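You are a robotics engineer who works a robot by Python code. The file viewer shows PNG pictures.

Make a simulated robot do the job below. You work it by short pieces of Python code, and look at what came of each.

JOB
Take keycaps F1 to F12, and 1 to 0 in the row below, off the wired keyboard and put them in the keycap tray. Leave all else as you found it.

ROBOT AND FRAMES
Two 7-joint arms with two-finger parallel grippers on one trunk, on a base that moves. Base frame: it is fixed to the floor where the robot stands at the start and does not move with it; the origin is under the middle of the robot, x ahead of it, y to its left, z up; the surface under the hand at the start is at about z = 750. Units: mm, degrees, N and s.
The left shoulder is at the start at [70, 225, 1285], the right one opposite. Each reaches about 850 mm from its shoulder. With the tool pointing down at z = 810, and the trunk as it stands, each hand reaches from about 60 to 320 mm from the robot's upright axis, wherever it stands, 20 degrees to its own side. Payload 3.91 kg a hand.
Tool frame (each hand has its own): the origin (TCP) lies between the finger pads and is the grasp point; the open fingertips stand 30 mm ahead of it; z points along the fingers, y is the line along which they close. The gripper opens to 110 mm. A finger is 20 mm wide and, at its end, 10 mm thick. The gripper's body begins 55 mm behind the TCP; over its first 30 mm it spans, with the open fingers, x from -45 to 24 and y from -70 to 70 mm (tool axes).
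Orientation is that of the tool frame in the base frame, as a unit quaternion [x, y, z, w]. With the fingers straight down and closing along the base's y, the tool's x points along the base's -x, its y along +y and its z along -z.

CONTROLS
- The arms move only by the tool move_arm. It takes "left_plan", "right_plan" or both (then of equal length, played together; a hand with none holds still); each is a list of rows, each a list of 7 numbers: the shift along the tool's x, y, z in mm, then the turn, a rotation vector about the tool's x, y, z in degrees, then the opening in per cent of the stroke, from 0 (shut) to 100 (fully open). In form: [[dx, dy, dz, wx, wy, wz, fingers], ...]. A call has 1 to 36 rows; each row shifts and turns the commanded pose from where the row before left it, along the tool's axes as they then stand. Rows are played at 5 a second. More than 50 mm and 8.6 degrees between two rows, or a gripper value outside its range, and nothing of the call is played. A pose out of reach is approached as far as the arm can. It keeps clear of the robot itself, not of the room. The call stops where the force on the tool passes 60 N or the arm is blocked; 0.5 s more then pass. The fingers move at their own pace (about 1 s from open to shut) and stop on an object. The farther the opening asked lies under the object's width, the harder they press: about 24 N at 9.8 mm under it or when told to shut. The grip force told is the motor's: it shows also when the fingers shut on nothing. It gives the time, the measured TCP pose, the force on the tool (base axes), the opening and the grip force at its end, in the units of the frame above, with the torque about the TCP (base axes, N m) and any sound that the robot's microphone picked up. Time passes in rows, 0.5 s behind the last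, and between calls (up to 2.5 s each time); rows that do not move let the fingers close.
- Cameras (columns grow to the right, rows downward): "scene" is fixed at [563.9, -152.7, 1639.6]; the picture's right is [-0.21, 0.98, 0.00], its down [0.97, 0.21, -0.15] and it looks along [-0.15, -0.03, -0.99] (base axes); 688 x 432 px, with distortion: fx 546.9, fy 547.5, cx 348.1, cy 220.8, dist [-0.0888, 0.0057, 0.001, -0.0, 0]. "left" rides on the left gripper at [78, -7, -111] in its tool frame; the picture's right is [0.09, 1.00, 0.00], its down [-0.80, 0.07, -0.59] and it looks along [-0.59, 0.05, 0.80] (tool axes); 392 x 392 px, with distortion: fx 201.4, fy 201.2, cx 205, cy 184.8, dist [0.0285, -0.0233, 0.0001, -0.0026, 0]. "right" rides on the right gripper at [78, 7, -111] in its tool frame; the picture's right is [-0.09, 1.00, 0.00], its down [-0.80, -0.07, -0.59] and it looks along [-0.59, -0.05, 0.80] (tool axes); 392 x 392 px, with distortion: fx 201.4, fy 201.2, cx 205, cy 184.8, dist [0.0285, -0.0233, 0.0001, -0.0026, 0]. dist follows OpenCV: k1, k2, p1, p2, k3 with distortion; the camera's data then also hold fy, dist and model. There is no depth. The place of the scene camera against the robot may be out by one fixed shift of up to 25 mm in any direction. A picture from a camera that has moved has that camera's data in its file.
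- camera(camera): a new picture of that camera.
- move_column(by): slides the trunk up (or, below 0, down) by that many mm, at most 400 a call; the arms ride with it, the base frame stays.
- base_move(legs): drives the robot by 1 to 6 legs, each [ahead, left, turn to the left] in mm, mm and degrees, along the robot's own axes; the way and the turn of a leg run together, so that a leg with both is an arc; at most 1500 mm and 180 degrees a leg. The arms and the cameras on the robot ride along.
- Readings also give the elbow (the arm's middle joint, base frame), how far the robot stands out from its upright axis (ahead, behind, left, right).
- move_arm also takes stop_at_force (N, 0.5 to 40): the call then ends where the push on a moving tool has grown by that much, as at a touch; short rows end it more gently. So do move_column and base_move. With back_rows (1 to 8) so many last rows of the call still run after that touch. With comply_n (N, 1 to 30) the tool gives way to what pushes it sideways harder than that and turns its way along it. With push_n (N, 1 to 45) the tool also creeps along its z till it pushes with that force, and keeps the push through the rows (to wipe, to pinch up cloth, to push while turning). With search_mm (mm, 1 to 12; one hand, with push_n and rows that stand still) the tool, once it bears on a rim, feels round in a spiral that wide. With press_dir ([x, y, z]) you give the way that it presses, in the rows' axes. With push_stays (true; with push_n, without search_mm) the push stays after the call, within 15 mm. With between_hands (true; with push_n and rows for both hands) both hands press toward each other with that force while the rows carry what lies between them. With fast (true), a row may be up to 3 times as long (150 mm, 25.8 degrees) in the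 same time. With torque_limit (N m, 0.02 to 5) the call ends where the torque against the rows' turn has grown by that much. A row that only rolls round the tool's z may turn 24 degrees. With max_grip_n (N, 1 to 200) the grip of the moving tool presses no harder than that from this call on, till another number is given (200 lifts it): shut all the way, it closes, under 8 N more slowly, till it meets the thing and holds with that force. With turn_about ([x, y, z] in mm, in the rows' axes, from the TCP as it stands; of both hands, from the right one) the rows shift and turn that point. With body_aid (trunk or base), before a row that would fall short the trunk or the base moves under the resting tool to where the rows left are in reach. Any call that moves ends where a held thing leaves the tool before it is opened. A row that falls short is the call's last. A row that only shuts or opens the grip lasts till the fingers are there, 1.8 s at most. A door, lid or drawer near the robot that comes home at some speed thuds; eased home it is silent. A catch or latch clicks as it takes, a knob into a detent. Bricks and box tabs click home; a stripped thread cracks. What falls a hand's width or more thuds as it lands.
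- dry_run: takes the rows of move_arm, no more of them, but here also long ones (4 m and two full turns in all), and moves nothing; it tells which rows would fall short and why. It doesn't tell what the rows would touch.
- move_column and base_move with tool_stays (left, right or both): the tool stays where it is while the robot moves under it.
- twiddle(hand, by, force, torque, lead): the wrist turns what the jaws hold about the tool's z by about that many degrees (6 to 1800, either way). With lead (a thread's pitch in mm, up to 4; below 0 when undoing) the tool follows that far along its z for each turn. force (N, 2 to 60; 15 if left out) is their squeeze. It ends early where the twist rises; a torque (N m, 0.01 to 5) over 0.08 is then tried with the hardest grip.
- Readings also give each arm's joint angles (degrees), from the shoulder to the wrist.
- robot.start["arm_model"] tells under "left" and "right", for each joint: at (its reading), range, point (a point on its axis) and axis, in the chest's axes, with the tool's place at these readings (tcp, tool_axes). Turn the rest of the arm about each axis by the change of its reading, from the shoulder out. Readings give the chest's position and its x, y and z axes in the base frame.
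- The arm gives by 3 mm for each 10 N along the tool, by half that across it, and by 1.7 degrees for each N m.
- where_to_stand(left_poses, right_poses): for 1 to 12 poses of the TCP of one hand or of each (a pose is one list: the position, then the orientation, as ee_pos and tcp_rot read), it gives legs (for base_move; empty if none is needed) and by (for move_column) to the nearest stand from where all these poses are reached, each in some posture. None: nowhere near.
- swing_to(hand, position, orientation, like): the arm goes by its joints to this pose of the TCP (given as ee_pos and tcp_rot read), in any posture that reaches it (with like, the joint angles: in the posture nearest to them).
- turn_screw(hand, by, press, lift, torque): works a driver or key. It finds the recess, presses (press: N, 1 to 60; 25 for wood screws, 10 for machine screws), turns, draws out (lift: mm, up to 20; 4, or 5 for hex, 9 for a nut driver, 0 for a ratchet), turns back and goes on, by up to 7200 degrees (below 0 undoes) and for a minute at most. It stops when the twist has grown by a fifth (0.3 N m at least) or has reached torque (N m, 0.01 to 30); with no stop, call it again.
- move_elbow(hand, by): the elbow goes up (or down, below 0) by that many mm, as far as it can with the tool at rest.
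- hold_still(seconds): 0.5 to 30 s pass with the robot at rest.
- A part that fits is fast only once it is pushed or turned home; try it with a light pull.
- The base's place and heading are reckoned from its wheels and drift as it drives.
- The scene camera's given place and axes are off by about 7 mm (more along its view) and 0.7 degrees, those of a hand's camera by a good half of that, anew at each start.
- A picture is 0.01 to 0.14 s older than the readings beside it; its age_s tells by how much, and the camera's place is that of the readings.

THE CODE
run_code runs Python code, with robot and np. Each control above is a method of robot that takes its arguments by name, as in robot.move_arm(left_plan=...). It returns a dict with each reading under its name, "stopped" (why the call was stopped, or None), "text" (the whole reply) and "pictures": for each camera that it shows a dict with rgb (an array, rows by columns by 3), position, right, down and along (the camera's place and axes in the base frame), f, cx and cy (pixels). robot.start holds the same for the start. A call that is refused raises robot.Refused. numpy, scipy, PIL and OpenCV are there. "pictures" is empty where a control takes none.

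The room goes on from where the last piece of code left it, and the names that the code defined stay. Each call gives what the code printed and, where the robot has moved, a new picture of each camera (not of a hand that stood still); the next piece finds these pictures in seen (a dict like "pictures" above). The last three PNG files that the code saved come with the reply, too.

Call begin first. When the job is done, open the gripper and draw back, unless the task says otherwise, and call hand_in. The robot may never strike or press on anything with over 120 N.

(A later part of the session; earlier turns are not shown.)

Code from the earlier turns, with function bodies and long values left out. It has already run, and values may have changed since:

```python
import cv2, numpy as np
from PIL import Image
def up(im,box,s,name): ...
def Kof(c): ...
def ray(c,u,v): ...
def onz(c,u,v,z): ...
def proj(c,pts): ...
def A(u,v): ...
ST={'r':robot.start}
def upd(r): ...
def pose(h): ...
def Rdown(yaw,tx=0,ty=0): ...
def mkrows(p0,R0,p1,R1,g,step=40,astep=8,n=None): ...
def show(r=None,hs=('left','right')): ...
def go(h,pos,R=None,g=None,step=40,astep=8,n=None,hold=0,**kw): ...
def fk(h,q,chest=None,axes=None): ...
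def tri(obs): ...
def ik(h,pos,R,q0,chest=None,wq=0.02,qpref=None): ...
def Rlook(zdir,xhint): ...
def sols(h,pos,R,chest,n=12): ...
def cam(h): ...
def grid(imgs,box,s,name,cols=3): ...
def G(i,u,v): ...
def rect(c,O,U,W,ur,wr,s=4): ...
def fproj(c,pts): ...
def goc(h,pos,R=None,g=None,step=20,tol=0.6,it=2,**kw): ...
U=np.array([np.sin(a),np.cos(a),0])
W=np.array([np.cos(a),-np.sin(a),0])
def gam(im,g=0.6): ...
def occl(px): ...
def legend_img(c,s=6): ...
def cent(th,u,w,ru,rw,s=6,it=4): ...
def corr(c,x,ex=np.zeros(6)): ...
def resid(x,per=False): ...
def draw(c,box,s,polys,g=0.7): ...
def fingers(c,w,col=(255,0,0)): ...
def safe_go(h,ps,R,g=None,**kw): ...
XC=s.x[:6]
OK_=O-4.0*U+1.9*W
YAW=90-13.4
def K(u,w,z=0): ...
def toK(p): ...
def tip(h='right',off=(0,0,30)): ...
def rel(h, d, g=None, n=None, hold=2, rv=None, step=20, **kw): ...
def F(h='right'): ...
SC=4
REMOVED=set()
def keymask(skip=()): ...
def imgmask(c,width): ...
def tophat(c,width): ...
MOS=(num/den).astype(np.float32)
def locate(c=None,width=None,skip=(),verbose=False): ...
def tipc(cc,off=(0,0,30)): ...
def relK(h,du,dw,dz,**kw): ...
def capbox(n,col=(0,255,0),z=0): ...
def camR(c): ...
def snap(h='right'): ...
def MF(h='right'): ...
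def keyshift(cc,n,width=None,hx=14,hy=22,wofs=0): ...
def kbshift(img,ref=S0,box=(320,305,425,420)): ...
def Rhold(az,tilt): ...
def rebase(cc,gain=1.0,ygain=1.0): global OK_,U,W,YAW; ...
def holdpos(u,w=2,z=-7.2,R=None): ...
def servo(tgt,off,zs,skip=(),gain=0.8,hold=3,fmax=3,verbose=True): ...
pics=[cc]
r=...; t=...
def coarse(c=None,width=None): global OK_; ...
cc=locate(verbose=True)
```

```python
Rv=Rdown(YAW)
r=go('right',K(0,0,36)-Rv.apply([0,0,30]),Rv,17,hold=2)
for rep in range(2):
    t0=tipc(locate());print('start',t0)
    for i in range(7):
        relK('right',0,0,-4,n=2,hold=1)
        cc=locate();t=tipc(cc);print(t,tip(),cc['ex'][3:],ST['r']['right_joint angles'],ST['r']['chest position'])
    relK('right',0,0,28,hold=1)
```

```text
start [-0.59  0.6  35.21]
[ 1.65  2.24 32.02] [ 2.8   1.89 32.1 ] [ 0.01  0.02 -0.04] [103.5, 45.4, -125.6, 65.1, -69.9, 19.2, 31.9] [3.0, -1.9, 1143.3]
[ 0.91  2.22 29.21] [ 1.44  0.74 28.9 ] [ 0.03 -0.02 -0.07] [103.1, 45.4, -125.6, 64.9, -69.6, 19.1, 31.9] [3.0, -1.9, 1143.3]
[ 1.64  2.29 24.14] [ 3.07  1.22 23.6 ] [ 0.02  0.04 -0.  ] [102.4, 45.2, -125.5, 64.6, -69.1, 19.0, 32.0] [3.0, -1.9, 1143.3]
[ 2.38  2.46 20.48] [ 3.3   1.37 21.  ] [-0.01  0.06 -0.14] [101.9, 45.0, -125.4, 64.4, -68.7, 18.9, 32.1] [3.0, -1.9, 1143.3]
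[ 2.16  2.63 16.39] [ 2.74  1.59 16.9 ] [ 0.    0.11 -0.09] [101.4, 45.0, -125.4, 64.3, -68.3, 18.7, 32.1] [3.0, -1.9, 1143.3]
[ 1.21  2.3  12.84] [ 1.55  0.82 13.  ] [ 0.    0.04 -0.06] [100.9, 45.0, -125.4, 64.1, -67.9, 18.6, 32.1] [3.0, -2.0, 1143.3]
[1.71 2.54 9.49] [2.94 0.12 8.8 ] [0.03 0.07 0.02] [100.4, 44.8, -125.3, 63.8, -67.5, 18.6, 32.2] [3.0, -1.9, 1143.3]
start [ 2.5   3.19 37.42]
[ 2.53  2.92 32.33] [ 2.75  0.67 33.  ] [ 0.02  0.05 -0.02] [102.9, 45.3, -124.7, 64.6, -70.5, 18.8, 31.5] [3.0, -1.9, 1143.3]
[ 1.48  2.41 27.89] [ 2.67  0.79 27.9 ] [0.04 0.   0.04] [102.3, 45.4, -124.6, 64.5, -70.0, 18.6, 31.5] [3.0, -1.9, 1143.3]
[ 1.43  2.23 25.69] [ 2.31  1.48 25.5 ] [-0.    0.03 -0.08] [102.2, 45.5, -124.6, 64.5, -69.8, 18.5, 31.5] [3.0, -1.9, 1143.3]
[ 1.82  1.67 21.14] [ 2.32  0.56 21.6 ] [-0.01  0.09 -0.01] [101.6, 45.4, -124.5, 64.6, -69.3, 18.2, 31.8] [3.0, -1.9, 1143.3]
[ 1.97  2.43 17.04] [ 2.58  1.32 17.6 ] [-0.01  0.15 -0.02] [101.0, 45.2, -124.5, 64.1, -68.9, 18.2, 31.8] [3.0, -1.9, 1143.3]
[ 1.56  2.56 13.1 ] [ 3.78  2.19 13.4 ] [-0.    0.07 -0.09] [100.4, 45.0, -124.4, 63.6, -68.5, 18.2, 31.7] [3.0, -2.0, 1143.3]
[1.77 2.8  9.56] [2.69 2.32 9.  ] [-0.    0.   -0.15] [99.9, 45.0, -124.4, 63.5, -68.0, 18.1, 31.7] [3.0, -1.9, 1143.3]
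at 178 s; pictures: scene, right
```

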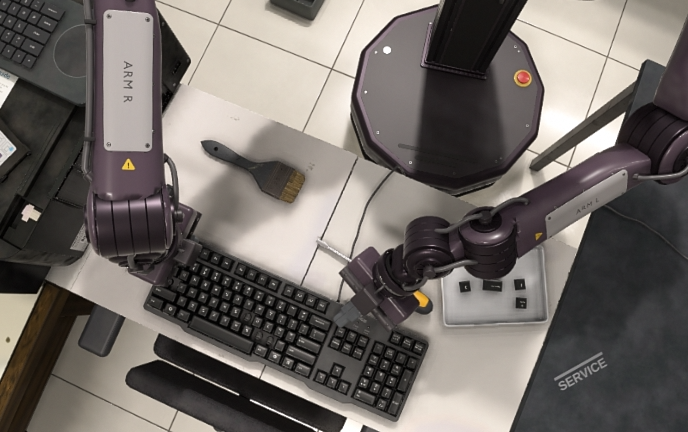

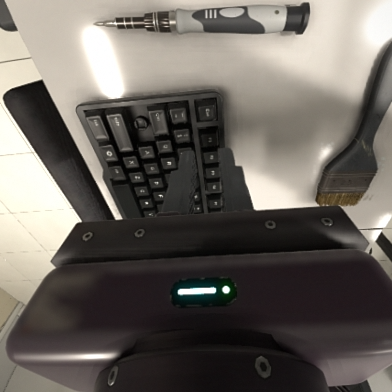

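```python
relK('right',0,-1.2,-4,g=21,n=2,hold=4)
for i in range(12):
    relK('right',0,0,-0.8,hold=1); r=upd(robot.hold_still(seconds=2))
    cc=locate(skip=('1','2','F1'));t=tipc(cc);print(t,MF(),r['right_gripper_width'],keyshift(cc,'1',hy=9,wofs=3.5))
    if t[2]<-0.8 or MF()[2]>2: break
```

```text
[ 1.84  0.98 32.26] [ 0.06  0.03 -0.01] 23.1 [-0.14 -0.11  0.95]
[ 1.15  0.78 31.58] [-0.18  0.04  0.  ] 23.1 [ 0.11 -0.11  0.95]
[ 1.38  0.92 30.25] [ 0.03 -0.23 -0.03] 23.1 [ 0.05 -0.11  0.96]
[ 1.72  0.52 29.35] [-0.16  0.   -0.01] 23.1 [-0.05 -0.08  0.97]
[ 1.99  0.64 27.97] [ 0.02 -0.02 -0.04] 23.1 [-0.02 -0.11  0.95]
[ 1.99  0.66 27.98] [-0.04  0.1   0.12] 23.1 [-0.08 -0.11  0.95]
[ 1.53  1.42 27.16] [-0.07 -0.14 -0.02] 23.1 [-0.08 -0.11  0.96]
[ 1.42  0.63 25.79] [-0.15  0.09 -0.03] 23.1 [ 0.02 -0.11  0.97]
[ 1.62  0.75 25.49] [-0.08  0.1   0.03] 23.1 [ 0.05 -0.11  0.97]
[ 1.87  0.88 25.04] [-0.12  0.15 -0.03] 23.1 [ 0.05 -0.11  0.97]
[ 1.34  0.57 23.7 ] [-0.01 -0.08  0.08] 23.1 [-0.08 -0.02  0.97]
[ 2.1   1.69 23.18] [ 0.04  0.13 -0.06] 23.1 [0.11 0.02 0.95]
at 211 s; pictures: scene, right
```

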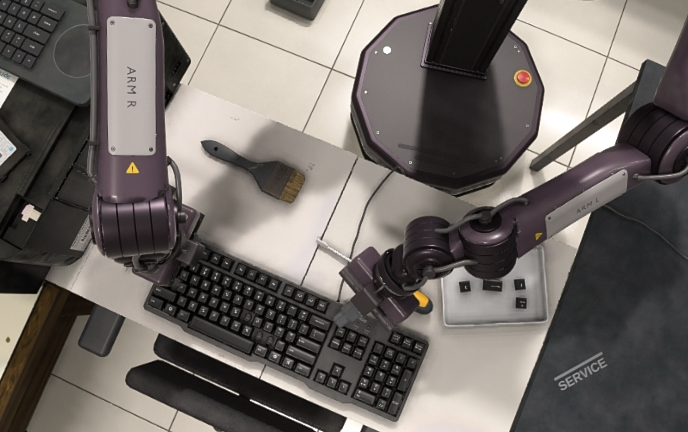

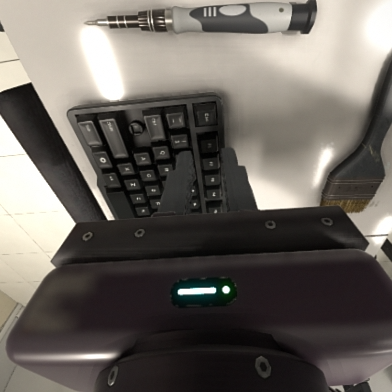

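```python
relK('right',0,0,4.3-t[2],n=5,hold=1)
for i in range(12):
    relK('right',0,0,-0.7,hold=1); r=upd(robot.hold_still(seconds=2))
    cc=locate(skip=('1','2','F1'));t=tipc(cc);print(t,MF(),r['right_gripper_width'],keyshift(cc,'1',hy=9,wofs=3.5))
    if t[2]<-0.8 or MF()[2]>2: break
Image.fromarray(draw(cc,(150,100,270,190),8,fingers(cc,23.1)+[capbox('F1'),capbox('Esc'),capbox('1'),capbox('F2')],.5)).save('a.png')
c=cam('left'); Image.fromarray(cv2.resize(gam(c['rgb'])[::-1,::-1][180:260,270:],None,fx=10,fy=10,interpolation=cv2.INTER_CUBIC)).save('b.png')
```

```text
[1.58 0.2  3.34] [-0.04  0.01  0.14] 23.1 [0.11 0.11 0.96]
[2.07 0.34 2.57] [-0.08 -0.21  0.04] 23.1 [0.05 0.05 0.96]
[1.53 0.87 1.11] [-0.01 -0.1   0.51] 23.0 [-0.17 -0.05  0.96]
[1.55 0.9  1.19] [ 0.05 -0.15  0.39] 23.0 [0.08 0.14 0.97]
[2.03 0.94 0.83] [-0.43 -0.32  0.89] 22.9 [-0.55 -0.14  0.97]
[2.18 1.02 0.75] [0.12 0.02 1.2 ] 22.9 [-0.55 -0.14  0.96]
[ 1.75  1.49 -0.37] [ 0.27 -0.24  1.12] 23.2 [-1.11 -0.52  0.98]
[ 1.72  0.89 -1.45] [0.08 0.95 1.44] 22.9 [-1.58 -0.7   0.96]
at 235 s; pictures: scene, right, a.png, b.png
```

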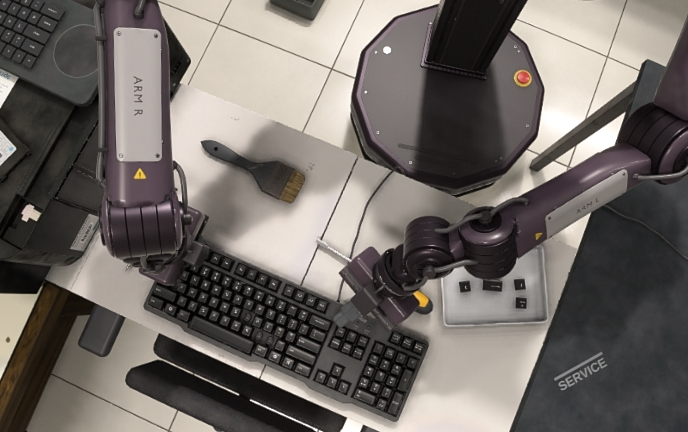

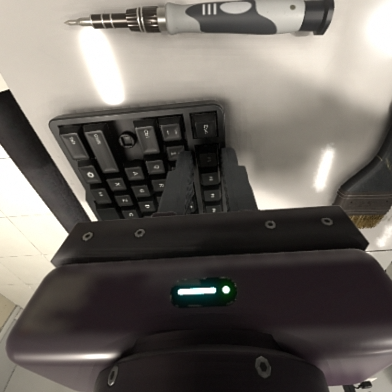

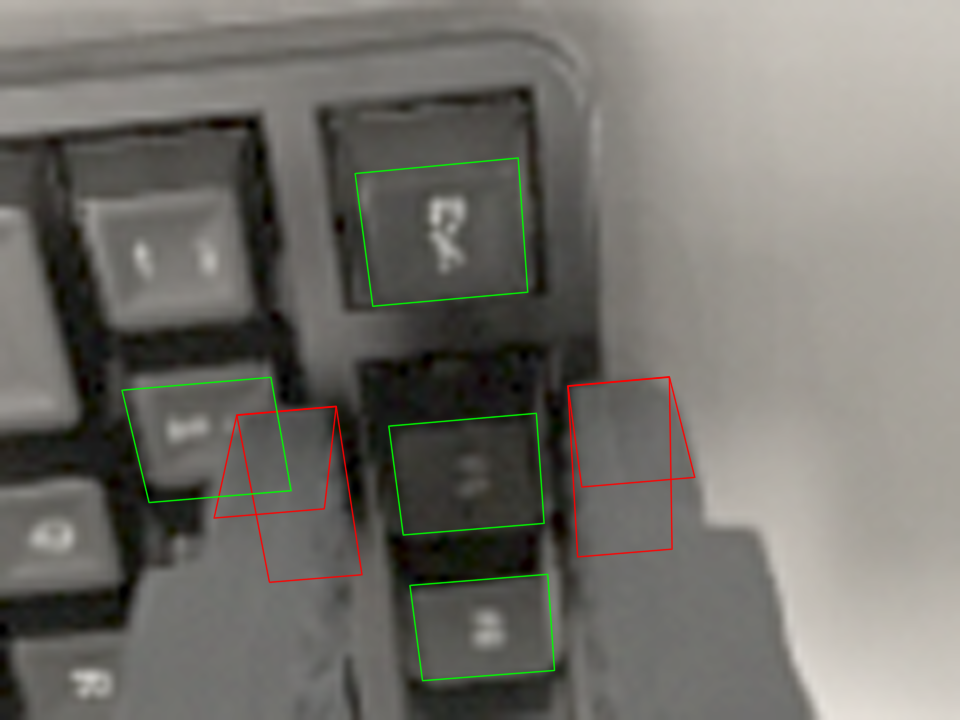

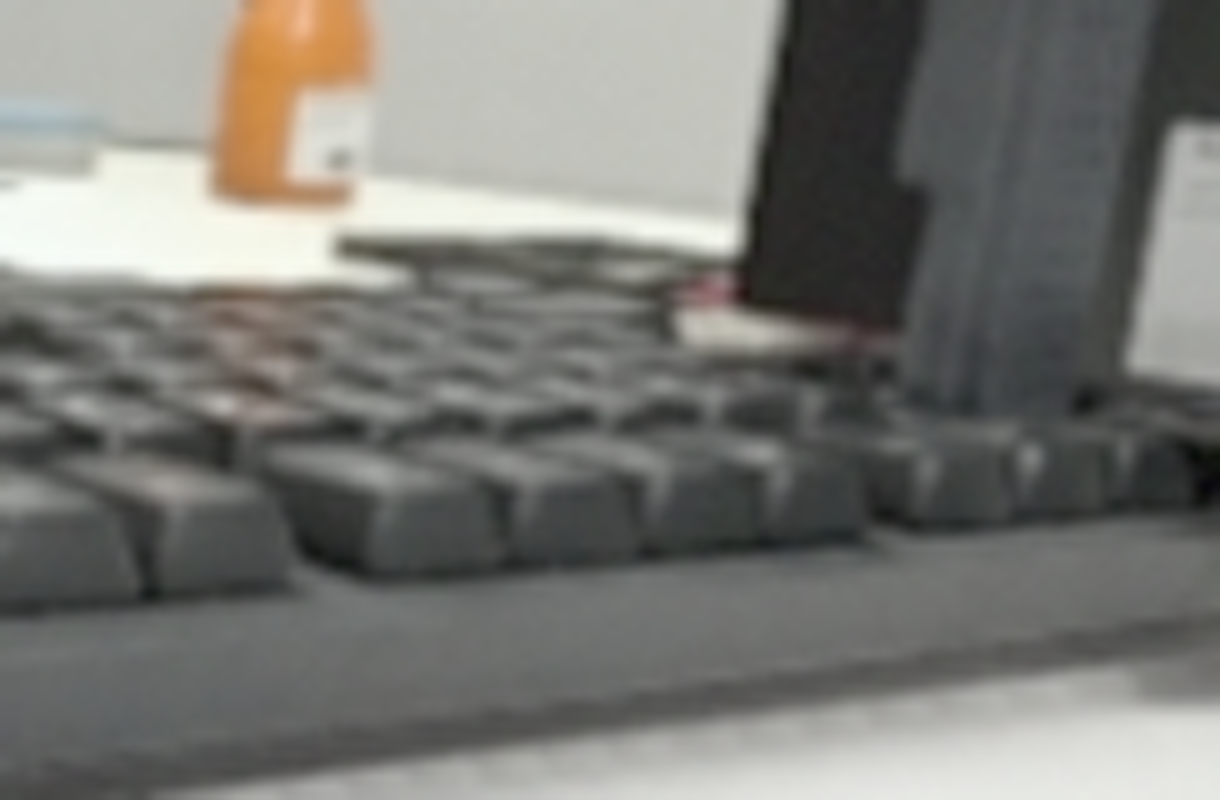

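```python
def pc(w): return float(w)/1.1
relK('right',0,-0.5,-0.7,hold=3)
pics=[]
for wd in (19.5,16.4,13.2):
    r=relK('right',0,0,0,g=pc(wd),hold=8)
    cc=locate(skip=('1','2','F1'));t=tipc(cc);pics.append(cc)
    print(wd,t,MF(),'w',r['right_gripper_width'],r['right_grasp_force'],'k1',keyshift(cc,'1',hy=9,wofs=3.5),'F1',keyshift(cc,'F1',hy=10))
grid([gam(c['rgb'],.5) for c in pics],(160,120,250,190),6,'a.png',3)
```

```text
19.5 [ 1.68 -2.25 -1.91] [-0.65 -1.04  0.36] w 19.2 0.0 k1 [-0.08  0.05  0.96] F1 [-1.36 -0.08  0.96]
16.4 [ 2.18 -2.4  -1.48] [-1.31 -1.    0.75] w 16.3 0.0 k1 [-0.08 -0.05  0.95] F1 [-1.89 -0.17  0.92]
13.2 [ 2.14 -2.33 -1.56] [-1.16 -0.    1.12] w 13.3 0.1 k1 [-0.08  0.05  0.95] F1 [-2.05 -0.36  0.88]
at 242 s; pictures: scene, right, a.png
```

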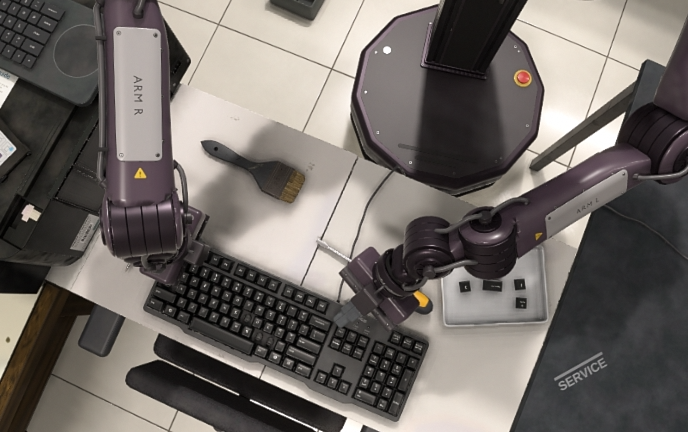

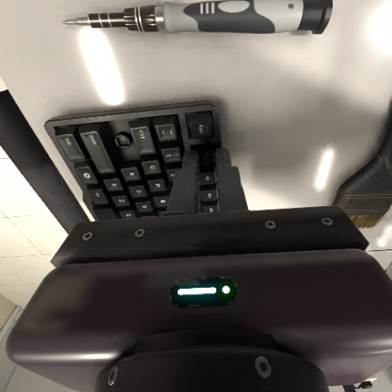

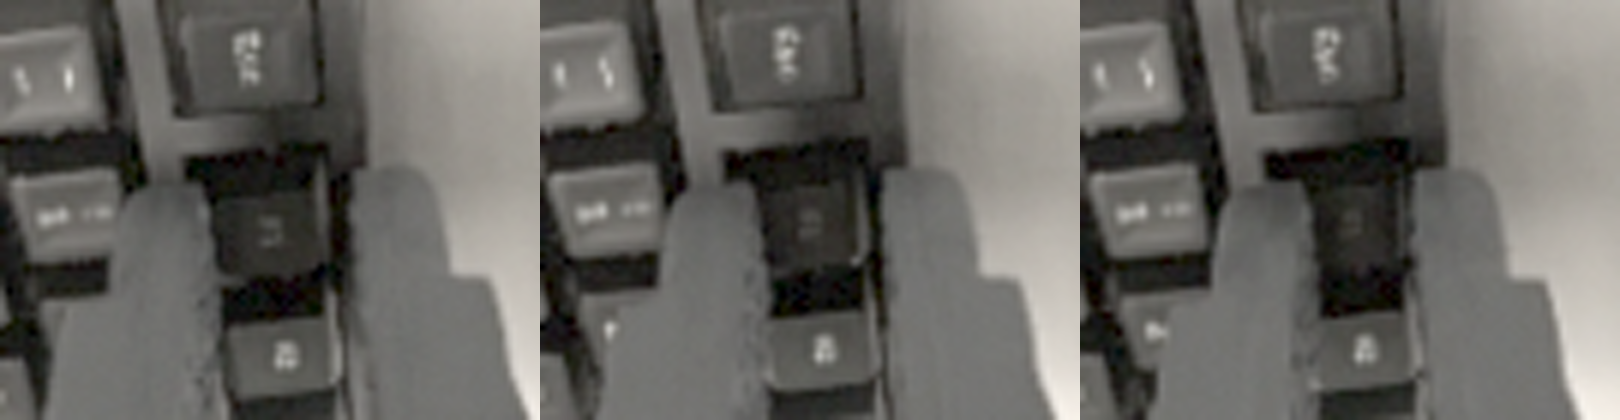

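```python
print([ (c['ex'][:3]) for c in pics]); print(tip(),ST['r']['right_joint angles'])
print(kbshift(cam('scene')))
relK('right',0,0,12,n=3,hold=1)
cc=locate(verbose=True);print(tipc(cc),tip(),ST['r']['right_joint angles'])
relK('right',0,0,0,g=pc(22),hold=3)
cc=locate(verbose=True);print(tipc(cc),tip(),ST['r']['right_joint angles'])
```

```text
[array([-1.7 ,  0.33,  0.19]), array([-1.7 ,  0.34,  0.15]), array([-1.55, -0.25, -0.4 ])]
[ 2.51 -0.93 -1.5 ] [100.1, 45.1, -126.1, 64.7, -66.2, 18.4, 33.1]
[[ 3.56 12.78  0.96]
 [ 2.18 -0.22  0.93]]
loc n 11 err 0.06 ex [-1.37 -0.28 -0.27  0.02 -0.   -0.5 ]
[ 0.9  -2.43  9.94] [ 1.13 -1.66 11.3 ] [101.7, 45.7, -125.8, 65.4, -67.7, 18.5, 32.6]
loc n 13 err 0.05 ex [-1.3  -0.36  0.54  0.07 -0.   -0.46]
[ 1.14 -2.4  10.3 ] [ 1.42 -1.7  10.8 ] [101.6, 45.6, -125.8, 65.3, -67.7, 18.6, 32.6]
at 244 s; pictures: scene, right
```

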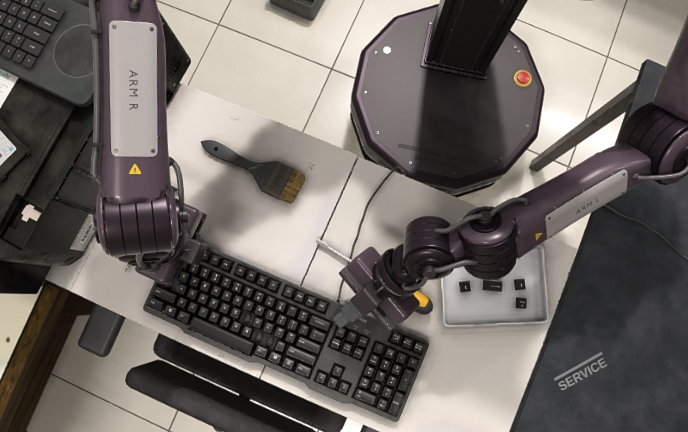

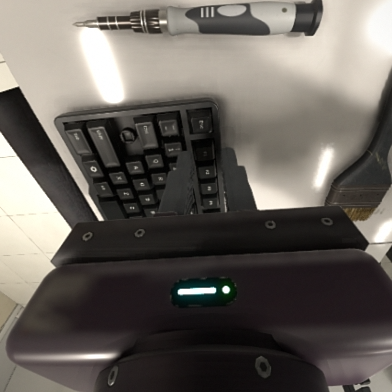

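```python
rebase(cc)
ZT=1.7   # nominal tip z at which the fingers meet cap tops
def look(tag,k='F1',nb='1',skip=('1','2','F1')):
    cc=locate(skip=skip);t=tipc(cc);r=ST['r']
    print(tag,'tip',t,'F',MF(),'w',r['right_gripper_width'],'gf',r['right_grasp_force'],'ex',cc['ex'][:2],nb,keyshift(cc,nb,hy=9,wofs=3.5),k,keyshift(cc,k,hy=10))
    return cc,t
Rg=Rdown(YAW,8,0)
r=go('right',K(0,0,24)-Rg.apply([0,0,30]),Rg,pc(21),hold=2)
cc,t=servo((0,0),(0,0,30),(18,13,9,5),skip=('F1','1','2'),gain=0.6,hold=1)
for z in (1,-1.6,-3.4):
    relK('right',0,0,z-t[2],hold=6,step=2); cc,t=look(z)
```

```text
z 18 [-0.35  0.05 16.29] F [-0.96 -0.21  0.2 ] n 10 ex [ 0.75 -0.96  0.18]
  z 13 [-0.42  0.37 13.93] F [-0.88  0.18 -0.7 ] n 10 ex [-0.01 -0.48  0.29]
  z 9 [-0.06 -0.63  9.71] F [-0.57 -0.29 -0.1 ] n 11 ex [0.2 0.3 0.2]
  z 5 [ 0.12 -0.05  4.26] F [0.63 0.08 0.5 ] n 11 ex [ 0.22 -0.88  0.18]
1 tip [-0.07  0.22  1.79] F [ 0.08  0.26 -0.02] w 21.4 gf 0.1 ex [0.43 0.11] 1 [0.08 0.11 0.96] F1 [ 0.02 -0.05  0.91]
-1.6 tip [ 0.18  0.2  -1.14] F [-0.48  0.11  0.69] w 21.4 gf 0.3 ex [-0.45  0.67] 1 [-0.39 -0.14  0.95] F1 [-0.05 -0.05  0.93]
-3.4 tip [ 0.07  0.5  -3.13] F [ 1.16 -0.87  1.17] w 21.5 gf 0.0 ex [-0.65  0.75] 1 [-1.42 -1.05  0.94] F1 [ 0.05 -0.02  0.89]
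at 254 s; pictures: scene, right
```

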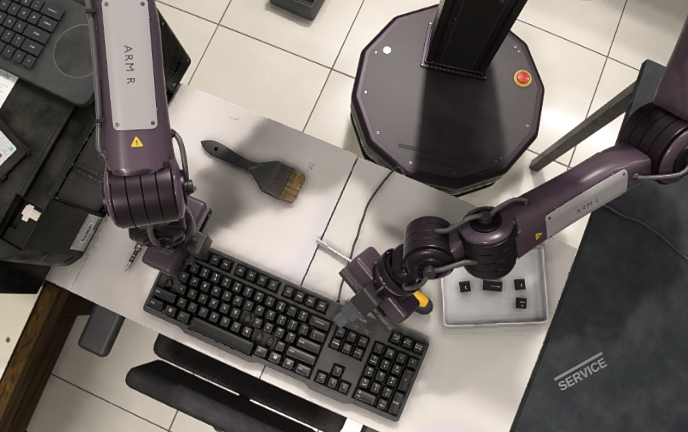

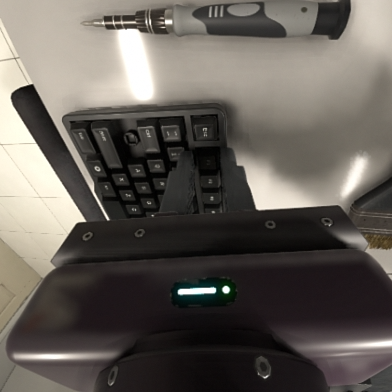

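```python
r=relK('right',0,0,0,g=pc(11),hold=8,max_grip_n=4); cc,t=look('close4')
print(r['text'][:0],kbshift(cam('scene')))
Image.fromarray(draw(cc,(150,100,270,190),8,[],.5)).save('a.png')
```

```text
close4 tip [ 0.04 -1.22 -2.93] F [ 0.04 -1.34  2.55] w 12.8 gf 2.3 ex [-1.58  1.44] 1 [-0.11  0.08  0.94] F1 [-2.11 -0.64  0.97]
 [[ 3.32 12.87  0.94]
 [ 2.41 -0.47  0.92]]
at 257 s; pictures: scene, right, a.png
```

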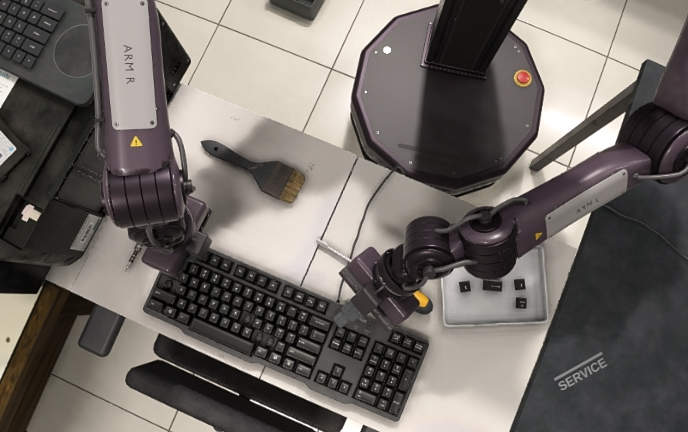

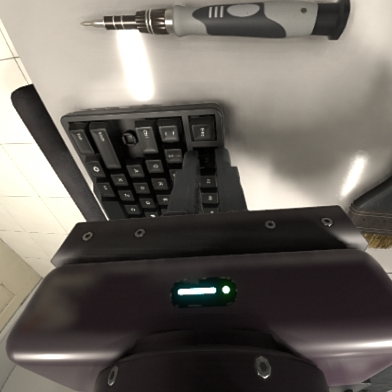

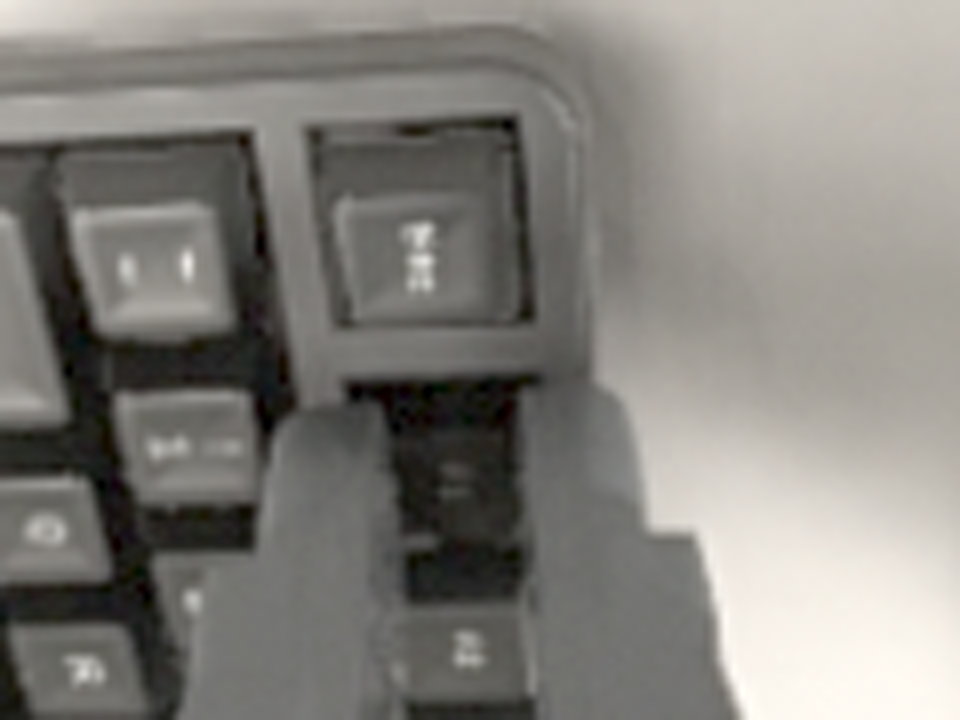

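```python
relK('right',0,0,0,g=pc(19),hold=3,max_grip_n=200)
relK('right',0,0,16,n=4,hold=1)
cc=locate();rebase(cc,0.7,0.5)
Rt=Rdown(YAW,14,0)
OFF=(0,18,30)
r=go('right',K(0,-10.5,14)-Rt.apply(OFF),Rt,pc(36),hold=3)
cc,t=servo((0,-10.3),OFF,(10,6,3),skip=('F1',),gain=0.6,hold=1)
def look2(tag,off,k='F1'):
    cc=locate(skip=(k,));t=tipc(cc,off);r=ST['r']
    print(tag,'tip',t,'F',MF(),'w',r['right_gripper_width'],'ex',cc['ex'][:2],k,keyshift(cc,k,hy=10))
    return cc,t
for z in (0,-3.5):
    relK('right',0,0,z-t[2],hold=6,step=2); cc,t=look2(z,OFF)
for i in range(9):
    relK('right',0,0.6,0,hold=8); cc,t=look2(i,OFF)
    if abs(MF()[1])>2.8: break
```

```text
z 10 [ -0.1  -10.62  10.88] F [ 0.27 -0.16 -0.3 ] n 8 ex [-1.31  0.19  0.16]
  z 6 [  0.78 -10.25   5.37] F [-0.04  0.82  0.1 ] n 9 ex [-1.52  0.22  0.43]
  z 3 [ 0.23 -9.76  2.7 ] F [-0.    1.02  0.1 ] n 8 ex [-1.4   0.03  0.68]
0 tip [ -0.43 -10.82  -0.27] F [ 0.08 -0.03  0.05] w 35.8 ex [-0.9  -0.29] F1 [-0.02  0.08  0.95]
-3.5 tip [ -0.18 -10.47  -4.73] F [ 0.   -0.08  0.11] w 35.8 ex [-0.35  0.48] F1 [-0.08  0.11  0.93]
0 tip [ -0.22 -10.45  -4.7 ] F [ 0.07 -0.14  0.15] w 35.8 ex [-0.34  0.49] F1 [-0.11  0.11  0.92]
1 tip [-0.48 -9.18 -5.08] F [ 0.25 -0.01  0.08] w 35.8 ex [-0.57 -0.43] F1 [0.05 0.05 0.98]
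2 tip [-0.48 -9.16 -5.07] F [ 0.04 -0.04  0.01] w 35.8 ex [-0.55 -0.43] F1 [ 0.05 -0.02  0.97]
3 tip [-0.67 -8.38 -4.21] F [-0.02 -1.85  0.08] w 36.0 ex [-1.1  -0.63] F1 [ 0.11 -0.05  0.94]
4 tip [-0.33 -8.54 -3.71] F [ 0.13 -0.58  0.04] w 35.8 ex [-0.97 -0.74] F1 [0.02 0.05 0.96]
5 tip [-0.01 -8.04 -3.26] F [-0.25 -2.4   0.47] w 35.9 ex [-1.08 -0.37] F1 [-0.27  0.11  0.96]
6 tip [-0.1  -7.76 -3.43] F [-0.02 -3.12  0.51] w 36.0 ex [-1.08 -0.18] F1 [-0.86 -0.33  0.92]
at 279 s; pictures: scene, right
```

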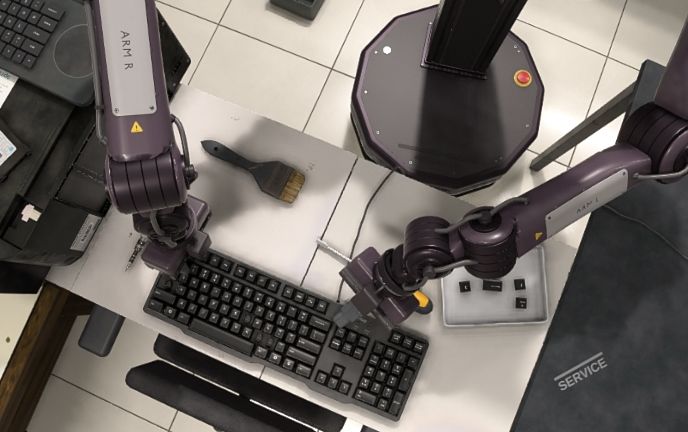

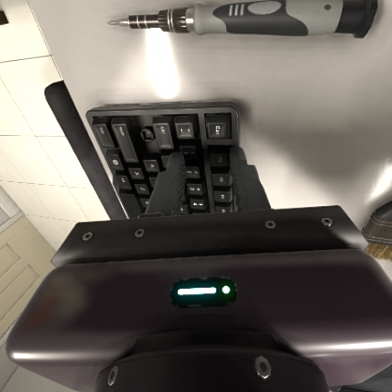

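```python
for i in range(3):
    r=upd(robot.hold_still(seconds=3)); cc,t=look2('wait',OFF)
for i in range(5):
    relK('right',0,0.3,0.7,hold=4); cc,t=look2('up',OFF); print('     inst',F())
```

```text
wait tip [-0.06 -7.75 -3.43] F [-0.06 -3.28  0.37] w 36.0 ex [-1.18 -0.2 ] F1 [-0.86 -0.33  0.93]
wait tip [-0.04 -7.74 -3.43] F [ 0.1  -3.14  0.48] w 36.0 ex [-1.17 -0.18] F1 [-0.86 -0.33  0.93]
wait tip [-0.01 -7.73 -3.49] F [-0.12 -3.02  0.37] w 36.0 ex [-1.21 -0.22] F1 [-0.89 -0.36  0.93]
up tip [-0.42 -7.61 -2.64] F [-0.05 -3.29  0.37] w 36.4 ex [-1.16  0.19] F1 [-0.86 -0.2   0.94]
     inst [ 0.01 -3.06  0.8 ]
up tip [ 0.01 -4.92 -1.55] F [-0.05 -0.92  0.88] w 36.0 ex [-1.07 -0.12] F1 [-0.14 -2.58  0.25]
     inst [-0.8  -0.45  1.4 ]
up tip [-0.22 -5.15 -1.75] F [-0.03 -0.87  0.32] w 35.9 ex [-1.14 -0.14] F1 [0.67 0.02 0.02]
     inst [-0.08 -0.39  0.3 ]
up tip [-0.98 -4.88 -0.23] F [ 0.2  -0.66  0.75] w 35.9 ex [-1.58 -0.38] F1 [-0.17 -2.2   0.28]
     inst [ 0.3  -0.57  0.5 ]
up tip [-0.86 -4.88 -0.51] F [ 0.38 -0.64  0.6 ] w 35.9 ex [-1.55 -0.27] F1 [-0.02 -2.58  0.23]
     inst [ 0.57 -0.21  1.  ]
at 294 s; pictures: scene, right
```

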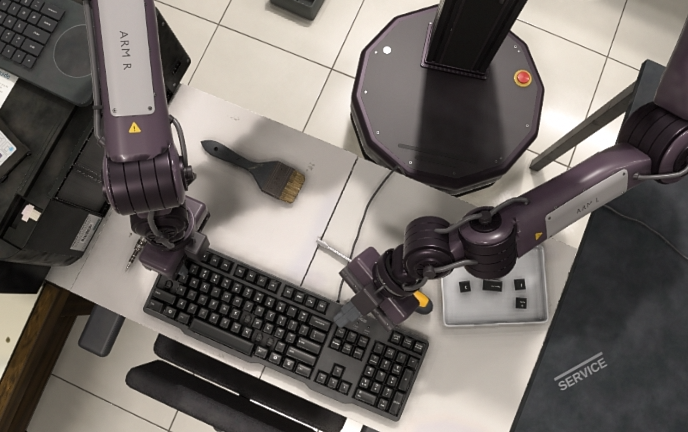

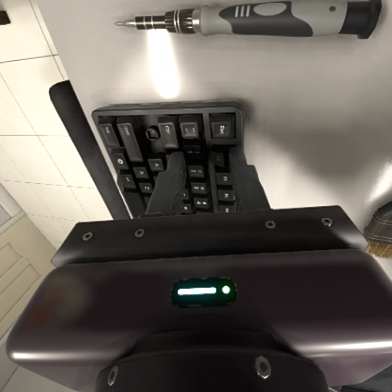

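```python
relK('right',0,-4,14,n=4,hold=1)
cc=locate(verbose=True);rebase(cc,0.7,0.5)
Rv=Rdown(YAW)
OFF=(0,-10.3-2.5,30)
r=go('right',K(0,-11,14)-Rv.apply(OFF),Rv,pc(5),hold=3)
cc,t=servo((0,-10.8),OFF,(10,6,3),skip=('F1',),gain=0.6,hold=1)
for z in (0,-3.8):
    relK('right',0,0,z-t[2],hold=6,step=2); cc,t=look2(z,OFF)
for i in range(12):
    relK('right',0,0.6,0,hold=8); cc,t=look2(i,OFF)
    if abs(MF()[1])>3.3: break
Image.fromarray(draw(cc,(130,100,270,190),8,fingers(cc,5),.5)).save('a.png')
```

```text
loc n 9 err 0.07 ex [-1.06 -0.34 -0.57 -0.    0.11 -0.1 ]
  z 10 [  0.59 -10.75   9.33] F [ 0.67 -0.23 -0.4 ] n 15 ex [ 0.12  0.13 -0.21]
  z 6 [  0.61 -10.36   6.17] F [ 0.06 -0.22 -0.2 ] n 15 ex [-1.18  0.36  0.3 ]
  z 3 [ 0.21 -9.99  3.53] F [-1.06 -0.71 -0.1 ] n 15 ex [-0.15  1.62 -0.2 ]
0 tip [ 0.47 -9.79 -0.48] F [-0.03  0.17 -0.07] w 5.4 ex [-1.24  0.23] F1 [-0.64  0.39  0.98]
-3.8 tip [ 1.07 -9.61 -3.39] F [ 0.11 -0.08 -0.04] w 5.4 ex [-0.11 -0.04] F1 [-0.73  0.45  0.94]
0 tip [ 0.53 -9.09 -2.87] F [-0.14  0.01 -0.2 ] w 5.4 ex [-0.39  0.42] F1 [-0.86  0.55  0.93]
1 tip [ 0.51 -9.09 -2.84] F [0.22 0.12 0.09] w 5.4 ex [-0.35  0.39] F1 [-0.86  0.55  0.93]
2 tip [ 0.25 -7.76 -3.2 ] F [ 0.21 -0.31  0.01] w 5.4 ex [0.23 0.82] F1 [-0.73  0.61  0.94]
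3 tip [ 0.3  -7.73 -3.23] F [-0.23  0.02 -0.12] w 5.4 ex [0.27 0.87] F1 [-0.67  0.61  0.94]
4 tip [ 0.37 -6.98 -3.9 ] F [ 0.37 -1.43  0.35] w 5.5 ex [0.4  0.42] F1 [-0.89  1.14  0.96]
5 tip [ 0.21 -5.87 -4.09] F [ 0.3  -1.39  1.04] w 5.5 ex [0.05 0.58] F1 [-2.23  2.58  0.88]
6 tip [ 0.99 -5.38 -4.07] F [-0.27 -2.31  1.47] w 5.0 ex [-0.57 -0.19] F1 [-1.61  2.58  0.73]
7 tip [ 0.27 -5.27 -3.77] F [ 0.1  -2.33  1.03] w 4.8 ex [-0.77 -0.06] F1 [-2.2   2.58  0.68]
8 tip [ 0.25 -5.07 -3.73] F [-0.16 -2.93  1.81] w 4.8 ex [-0.43 -0.04] F1 [-2.2   2.58  0.62]
9 tip [ 0.98 -4.95 -3.62] F [-0.19 -2.65  1.99] w 4.9 ex [-0.67  0.5 ] F1 [-1.58  2.58  0.53]
10 tip [ 0.78 -4.63 -3.4 ] F [ 0.09 -2.86  2.26] w 4.8 ex [-0.73  0.48] F1 [ 2.58 -2.3   0.41]
11 tip [-0.04 -4.25 -2.9 ] F [ 0.58 -3.6   2.47] w 4.7 ex [0.03 0.7 ] F1 [ 2.17 -1.64  0.5 ]
at 325 s; pictures: scene, right, a.png
```

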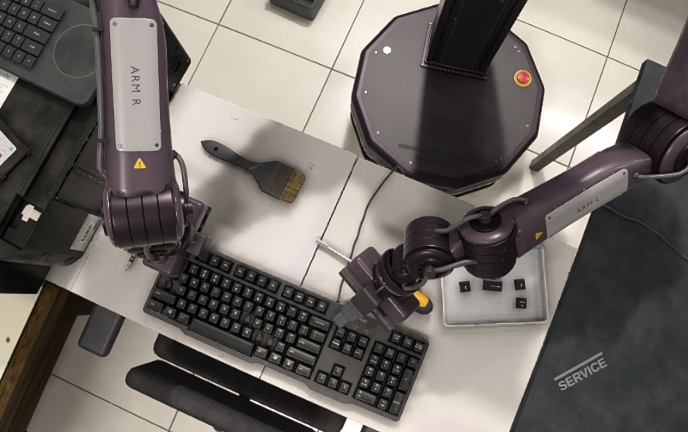

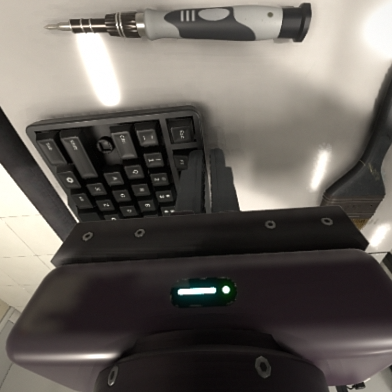

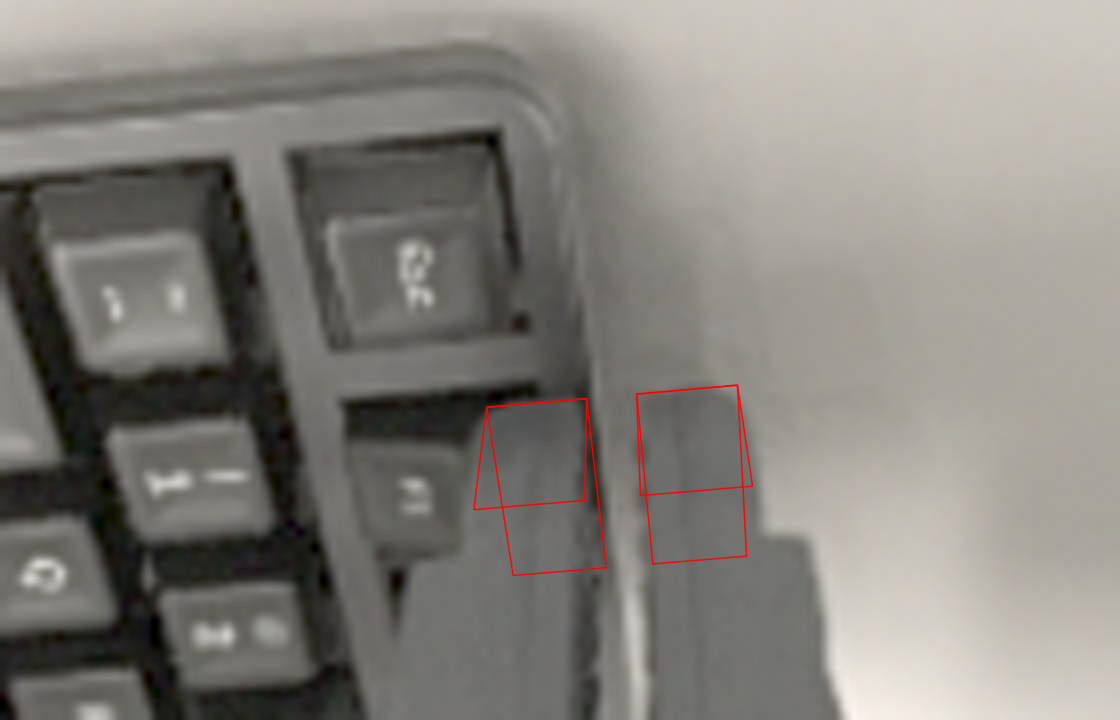

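```python
relK('right',0,-6,0,n=4,hold=1);relK('right',0,0,16,n=4,hold=1)
r=go('right',K(55,0,25)-Rv.apply([0,0,30]),Rv,pc(22),hold=2)
cc=locate(verbose=True,skip=('F1',));rebase(cc,0.7,0.5);cc=locate(skip=('F1',))
print(keyshift(cc,'F1',hy=10),keyshift(cc,'F2',hy=10))
Image.fromarray(gam(rect(cc,OK_,U,W,(-40,40),(-20,40),14),.5)).save('a.png')
c=cam('left'); Image.fromarray(cv2.resize(gam(c['rgb'])[::-1,::-1][200:260,300:],None,fx=12,fy=12,interpolation=cv2.INTER_CUBIC)).save('b.png')
print(kbshift(cam('scene')))
```

```text
loc n 24 err 0.05 ex [ 0.3   0.57 -0.21 -0.02  0.04 -0.16]
[-0.42  0.64  0.94] [-0.08 -0.02  0.99]
[[ 2.65 13.15  0.85]
 [ 2.5  -0.65  0.91]]
at 328 s; pictures: scene, right, a.png, b.png
```

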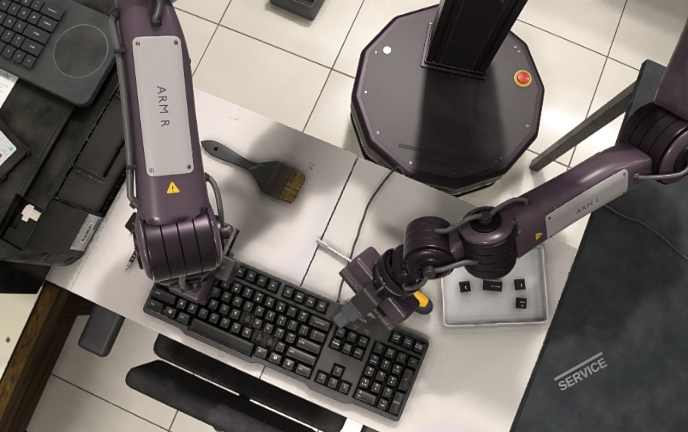

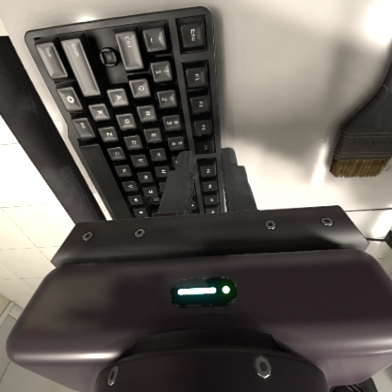

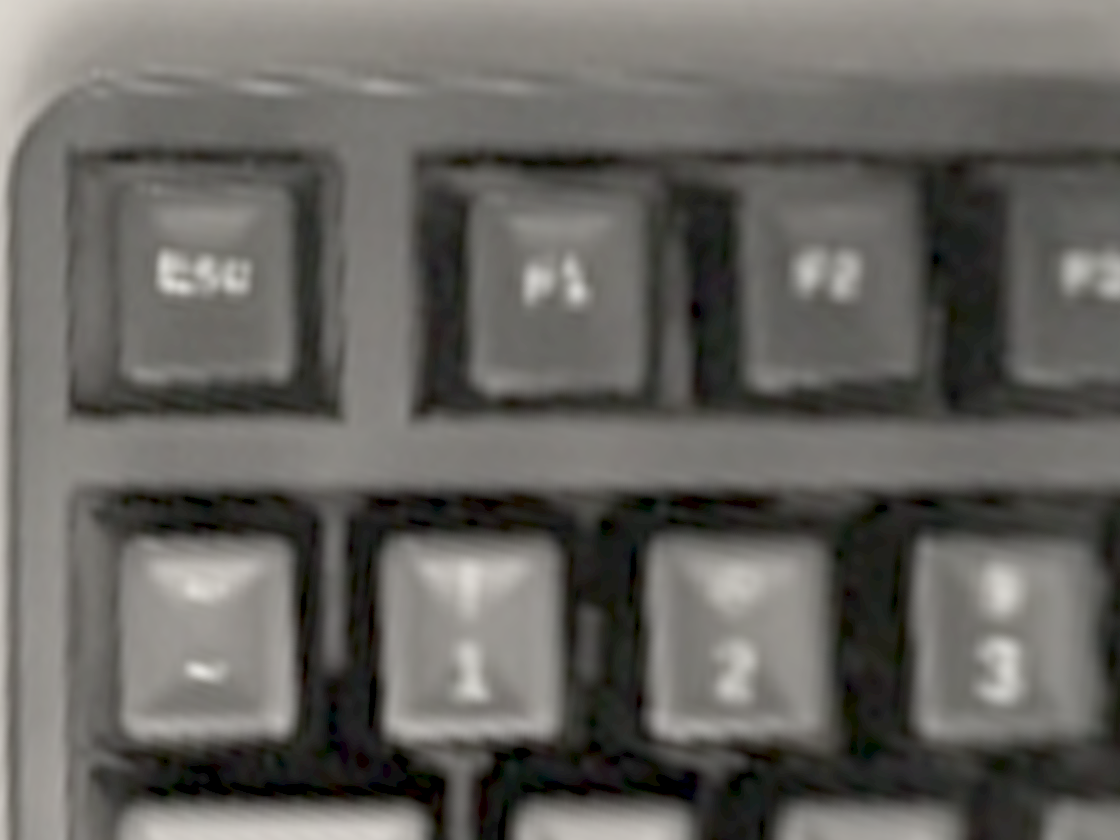

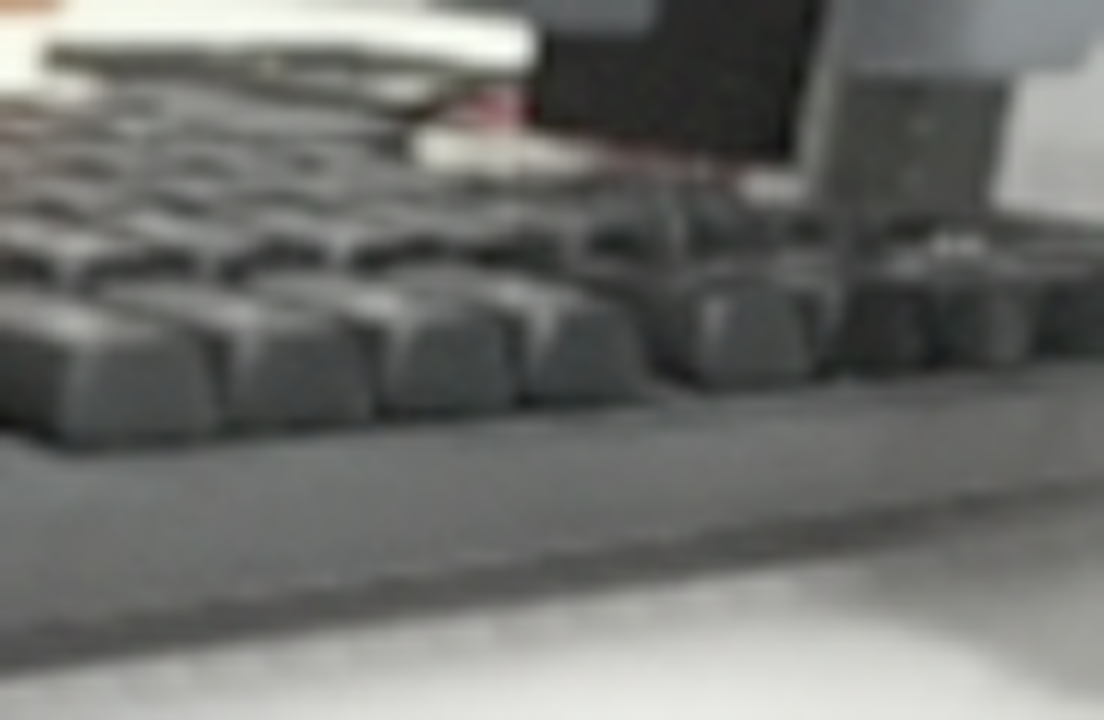

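```python
STD=('time','left_','right_','trunk','robot x','stands','chest','right joints','left joints')
def extra(r): return [l for l in r['text'].split('\n') if not l.startswith(STD)]
def upd(r):
    ST['r']=r; e=extra(r)
    if e: print('   >>',e)
    return r
Rg=Rdown(YAW,7,0)
r=go('right',K(0,0.3,22)-Rg.apply([0,0,30]),Rg,pc(21),hold=2)
cc,t=servo((-0.2,0.5),(0,0,30),(17,13,9,5),skip=('F1','1','2'),gain=0.6,hold=1)
for z in (1,-1.6,-3.6):
    relK('right',0,0,z-t[2],hold=6,step=2); cc,t=look(z)
r=relK('right',0,0,0,g=pc(11),hold=4,max_grip_n=4); cc,t=look('close4')
Image.fromarray(draw(cc,(150,100,270,190),8,[],.5)).save('a.png')
```

```text
z 17 [-1.5   1.06 17.49] F [ 0.8  -0.06 -0.6 ] n 9 ex [-0.77 -0.4   0.7 ]
  z 13 [-1.07  0.98 12.27] F [0.22 0.06 0.3 ] n 8 ex [-0.67 -0.56  0.37]
  z 9 [-0.88 -0.02  9.95] F [-0.94  0.39  0.2 ] n 11 ex [-1.14 -0.37 -0.24]
  z 5 [-0.58  0.88  4.72] F [0.45 0.22 1.  ] n 10 ex [-0.17 -0.12  0.5 ]
1 tip [-0.71  0.52  0.83] F [-0.06  0.01 -0.15] w 20.8 gf 0.2 ex [-1.02  1.8 ] 1 [0.11 0.08 0.94] F1 [-0.64  0.61  0.93]
-1.6 tip [-0.2   0.53 -2.  ] F [-0.87 -0.38  0.82] w 20.7 gf 0.1 ex [-0.84 -0.11] 1 [-0.67 -0.42  0.94] F1 [-0.67  0.61  0.94]
   >> ['heard: click, click']
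-3.6 tip [-0.09  0.47 -2.85] F [-0.95 -0.09  1.12] w 20.7 gf 0.1 ex [-1.36  0.4 ] 1 [-1.17 -0.8   0.94] F1 [-0.55  0.58  0.95]
   >> ['heard: snap, click, click, click, click']
close4 tip [ 0.62 -1.66 -3.09] F [-0.15 -1.38  1.77] w 11.8 gf 2.1 ex [-2.37  0.92] 1 [-0.11  0.11  0.95] F1 [-2.08 -0.61  0.9 ]
at 340 s; pictures: scene, right, a.png
```

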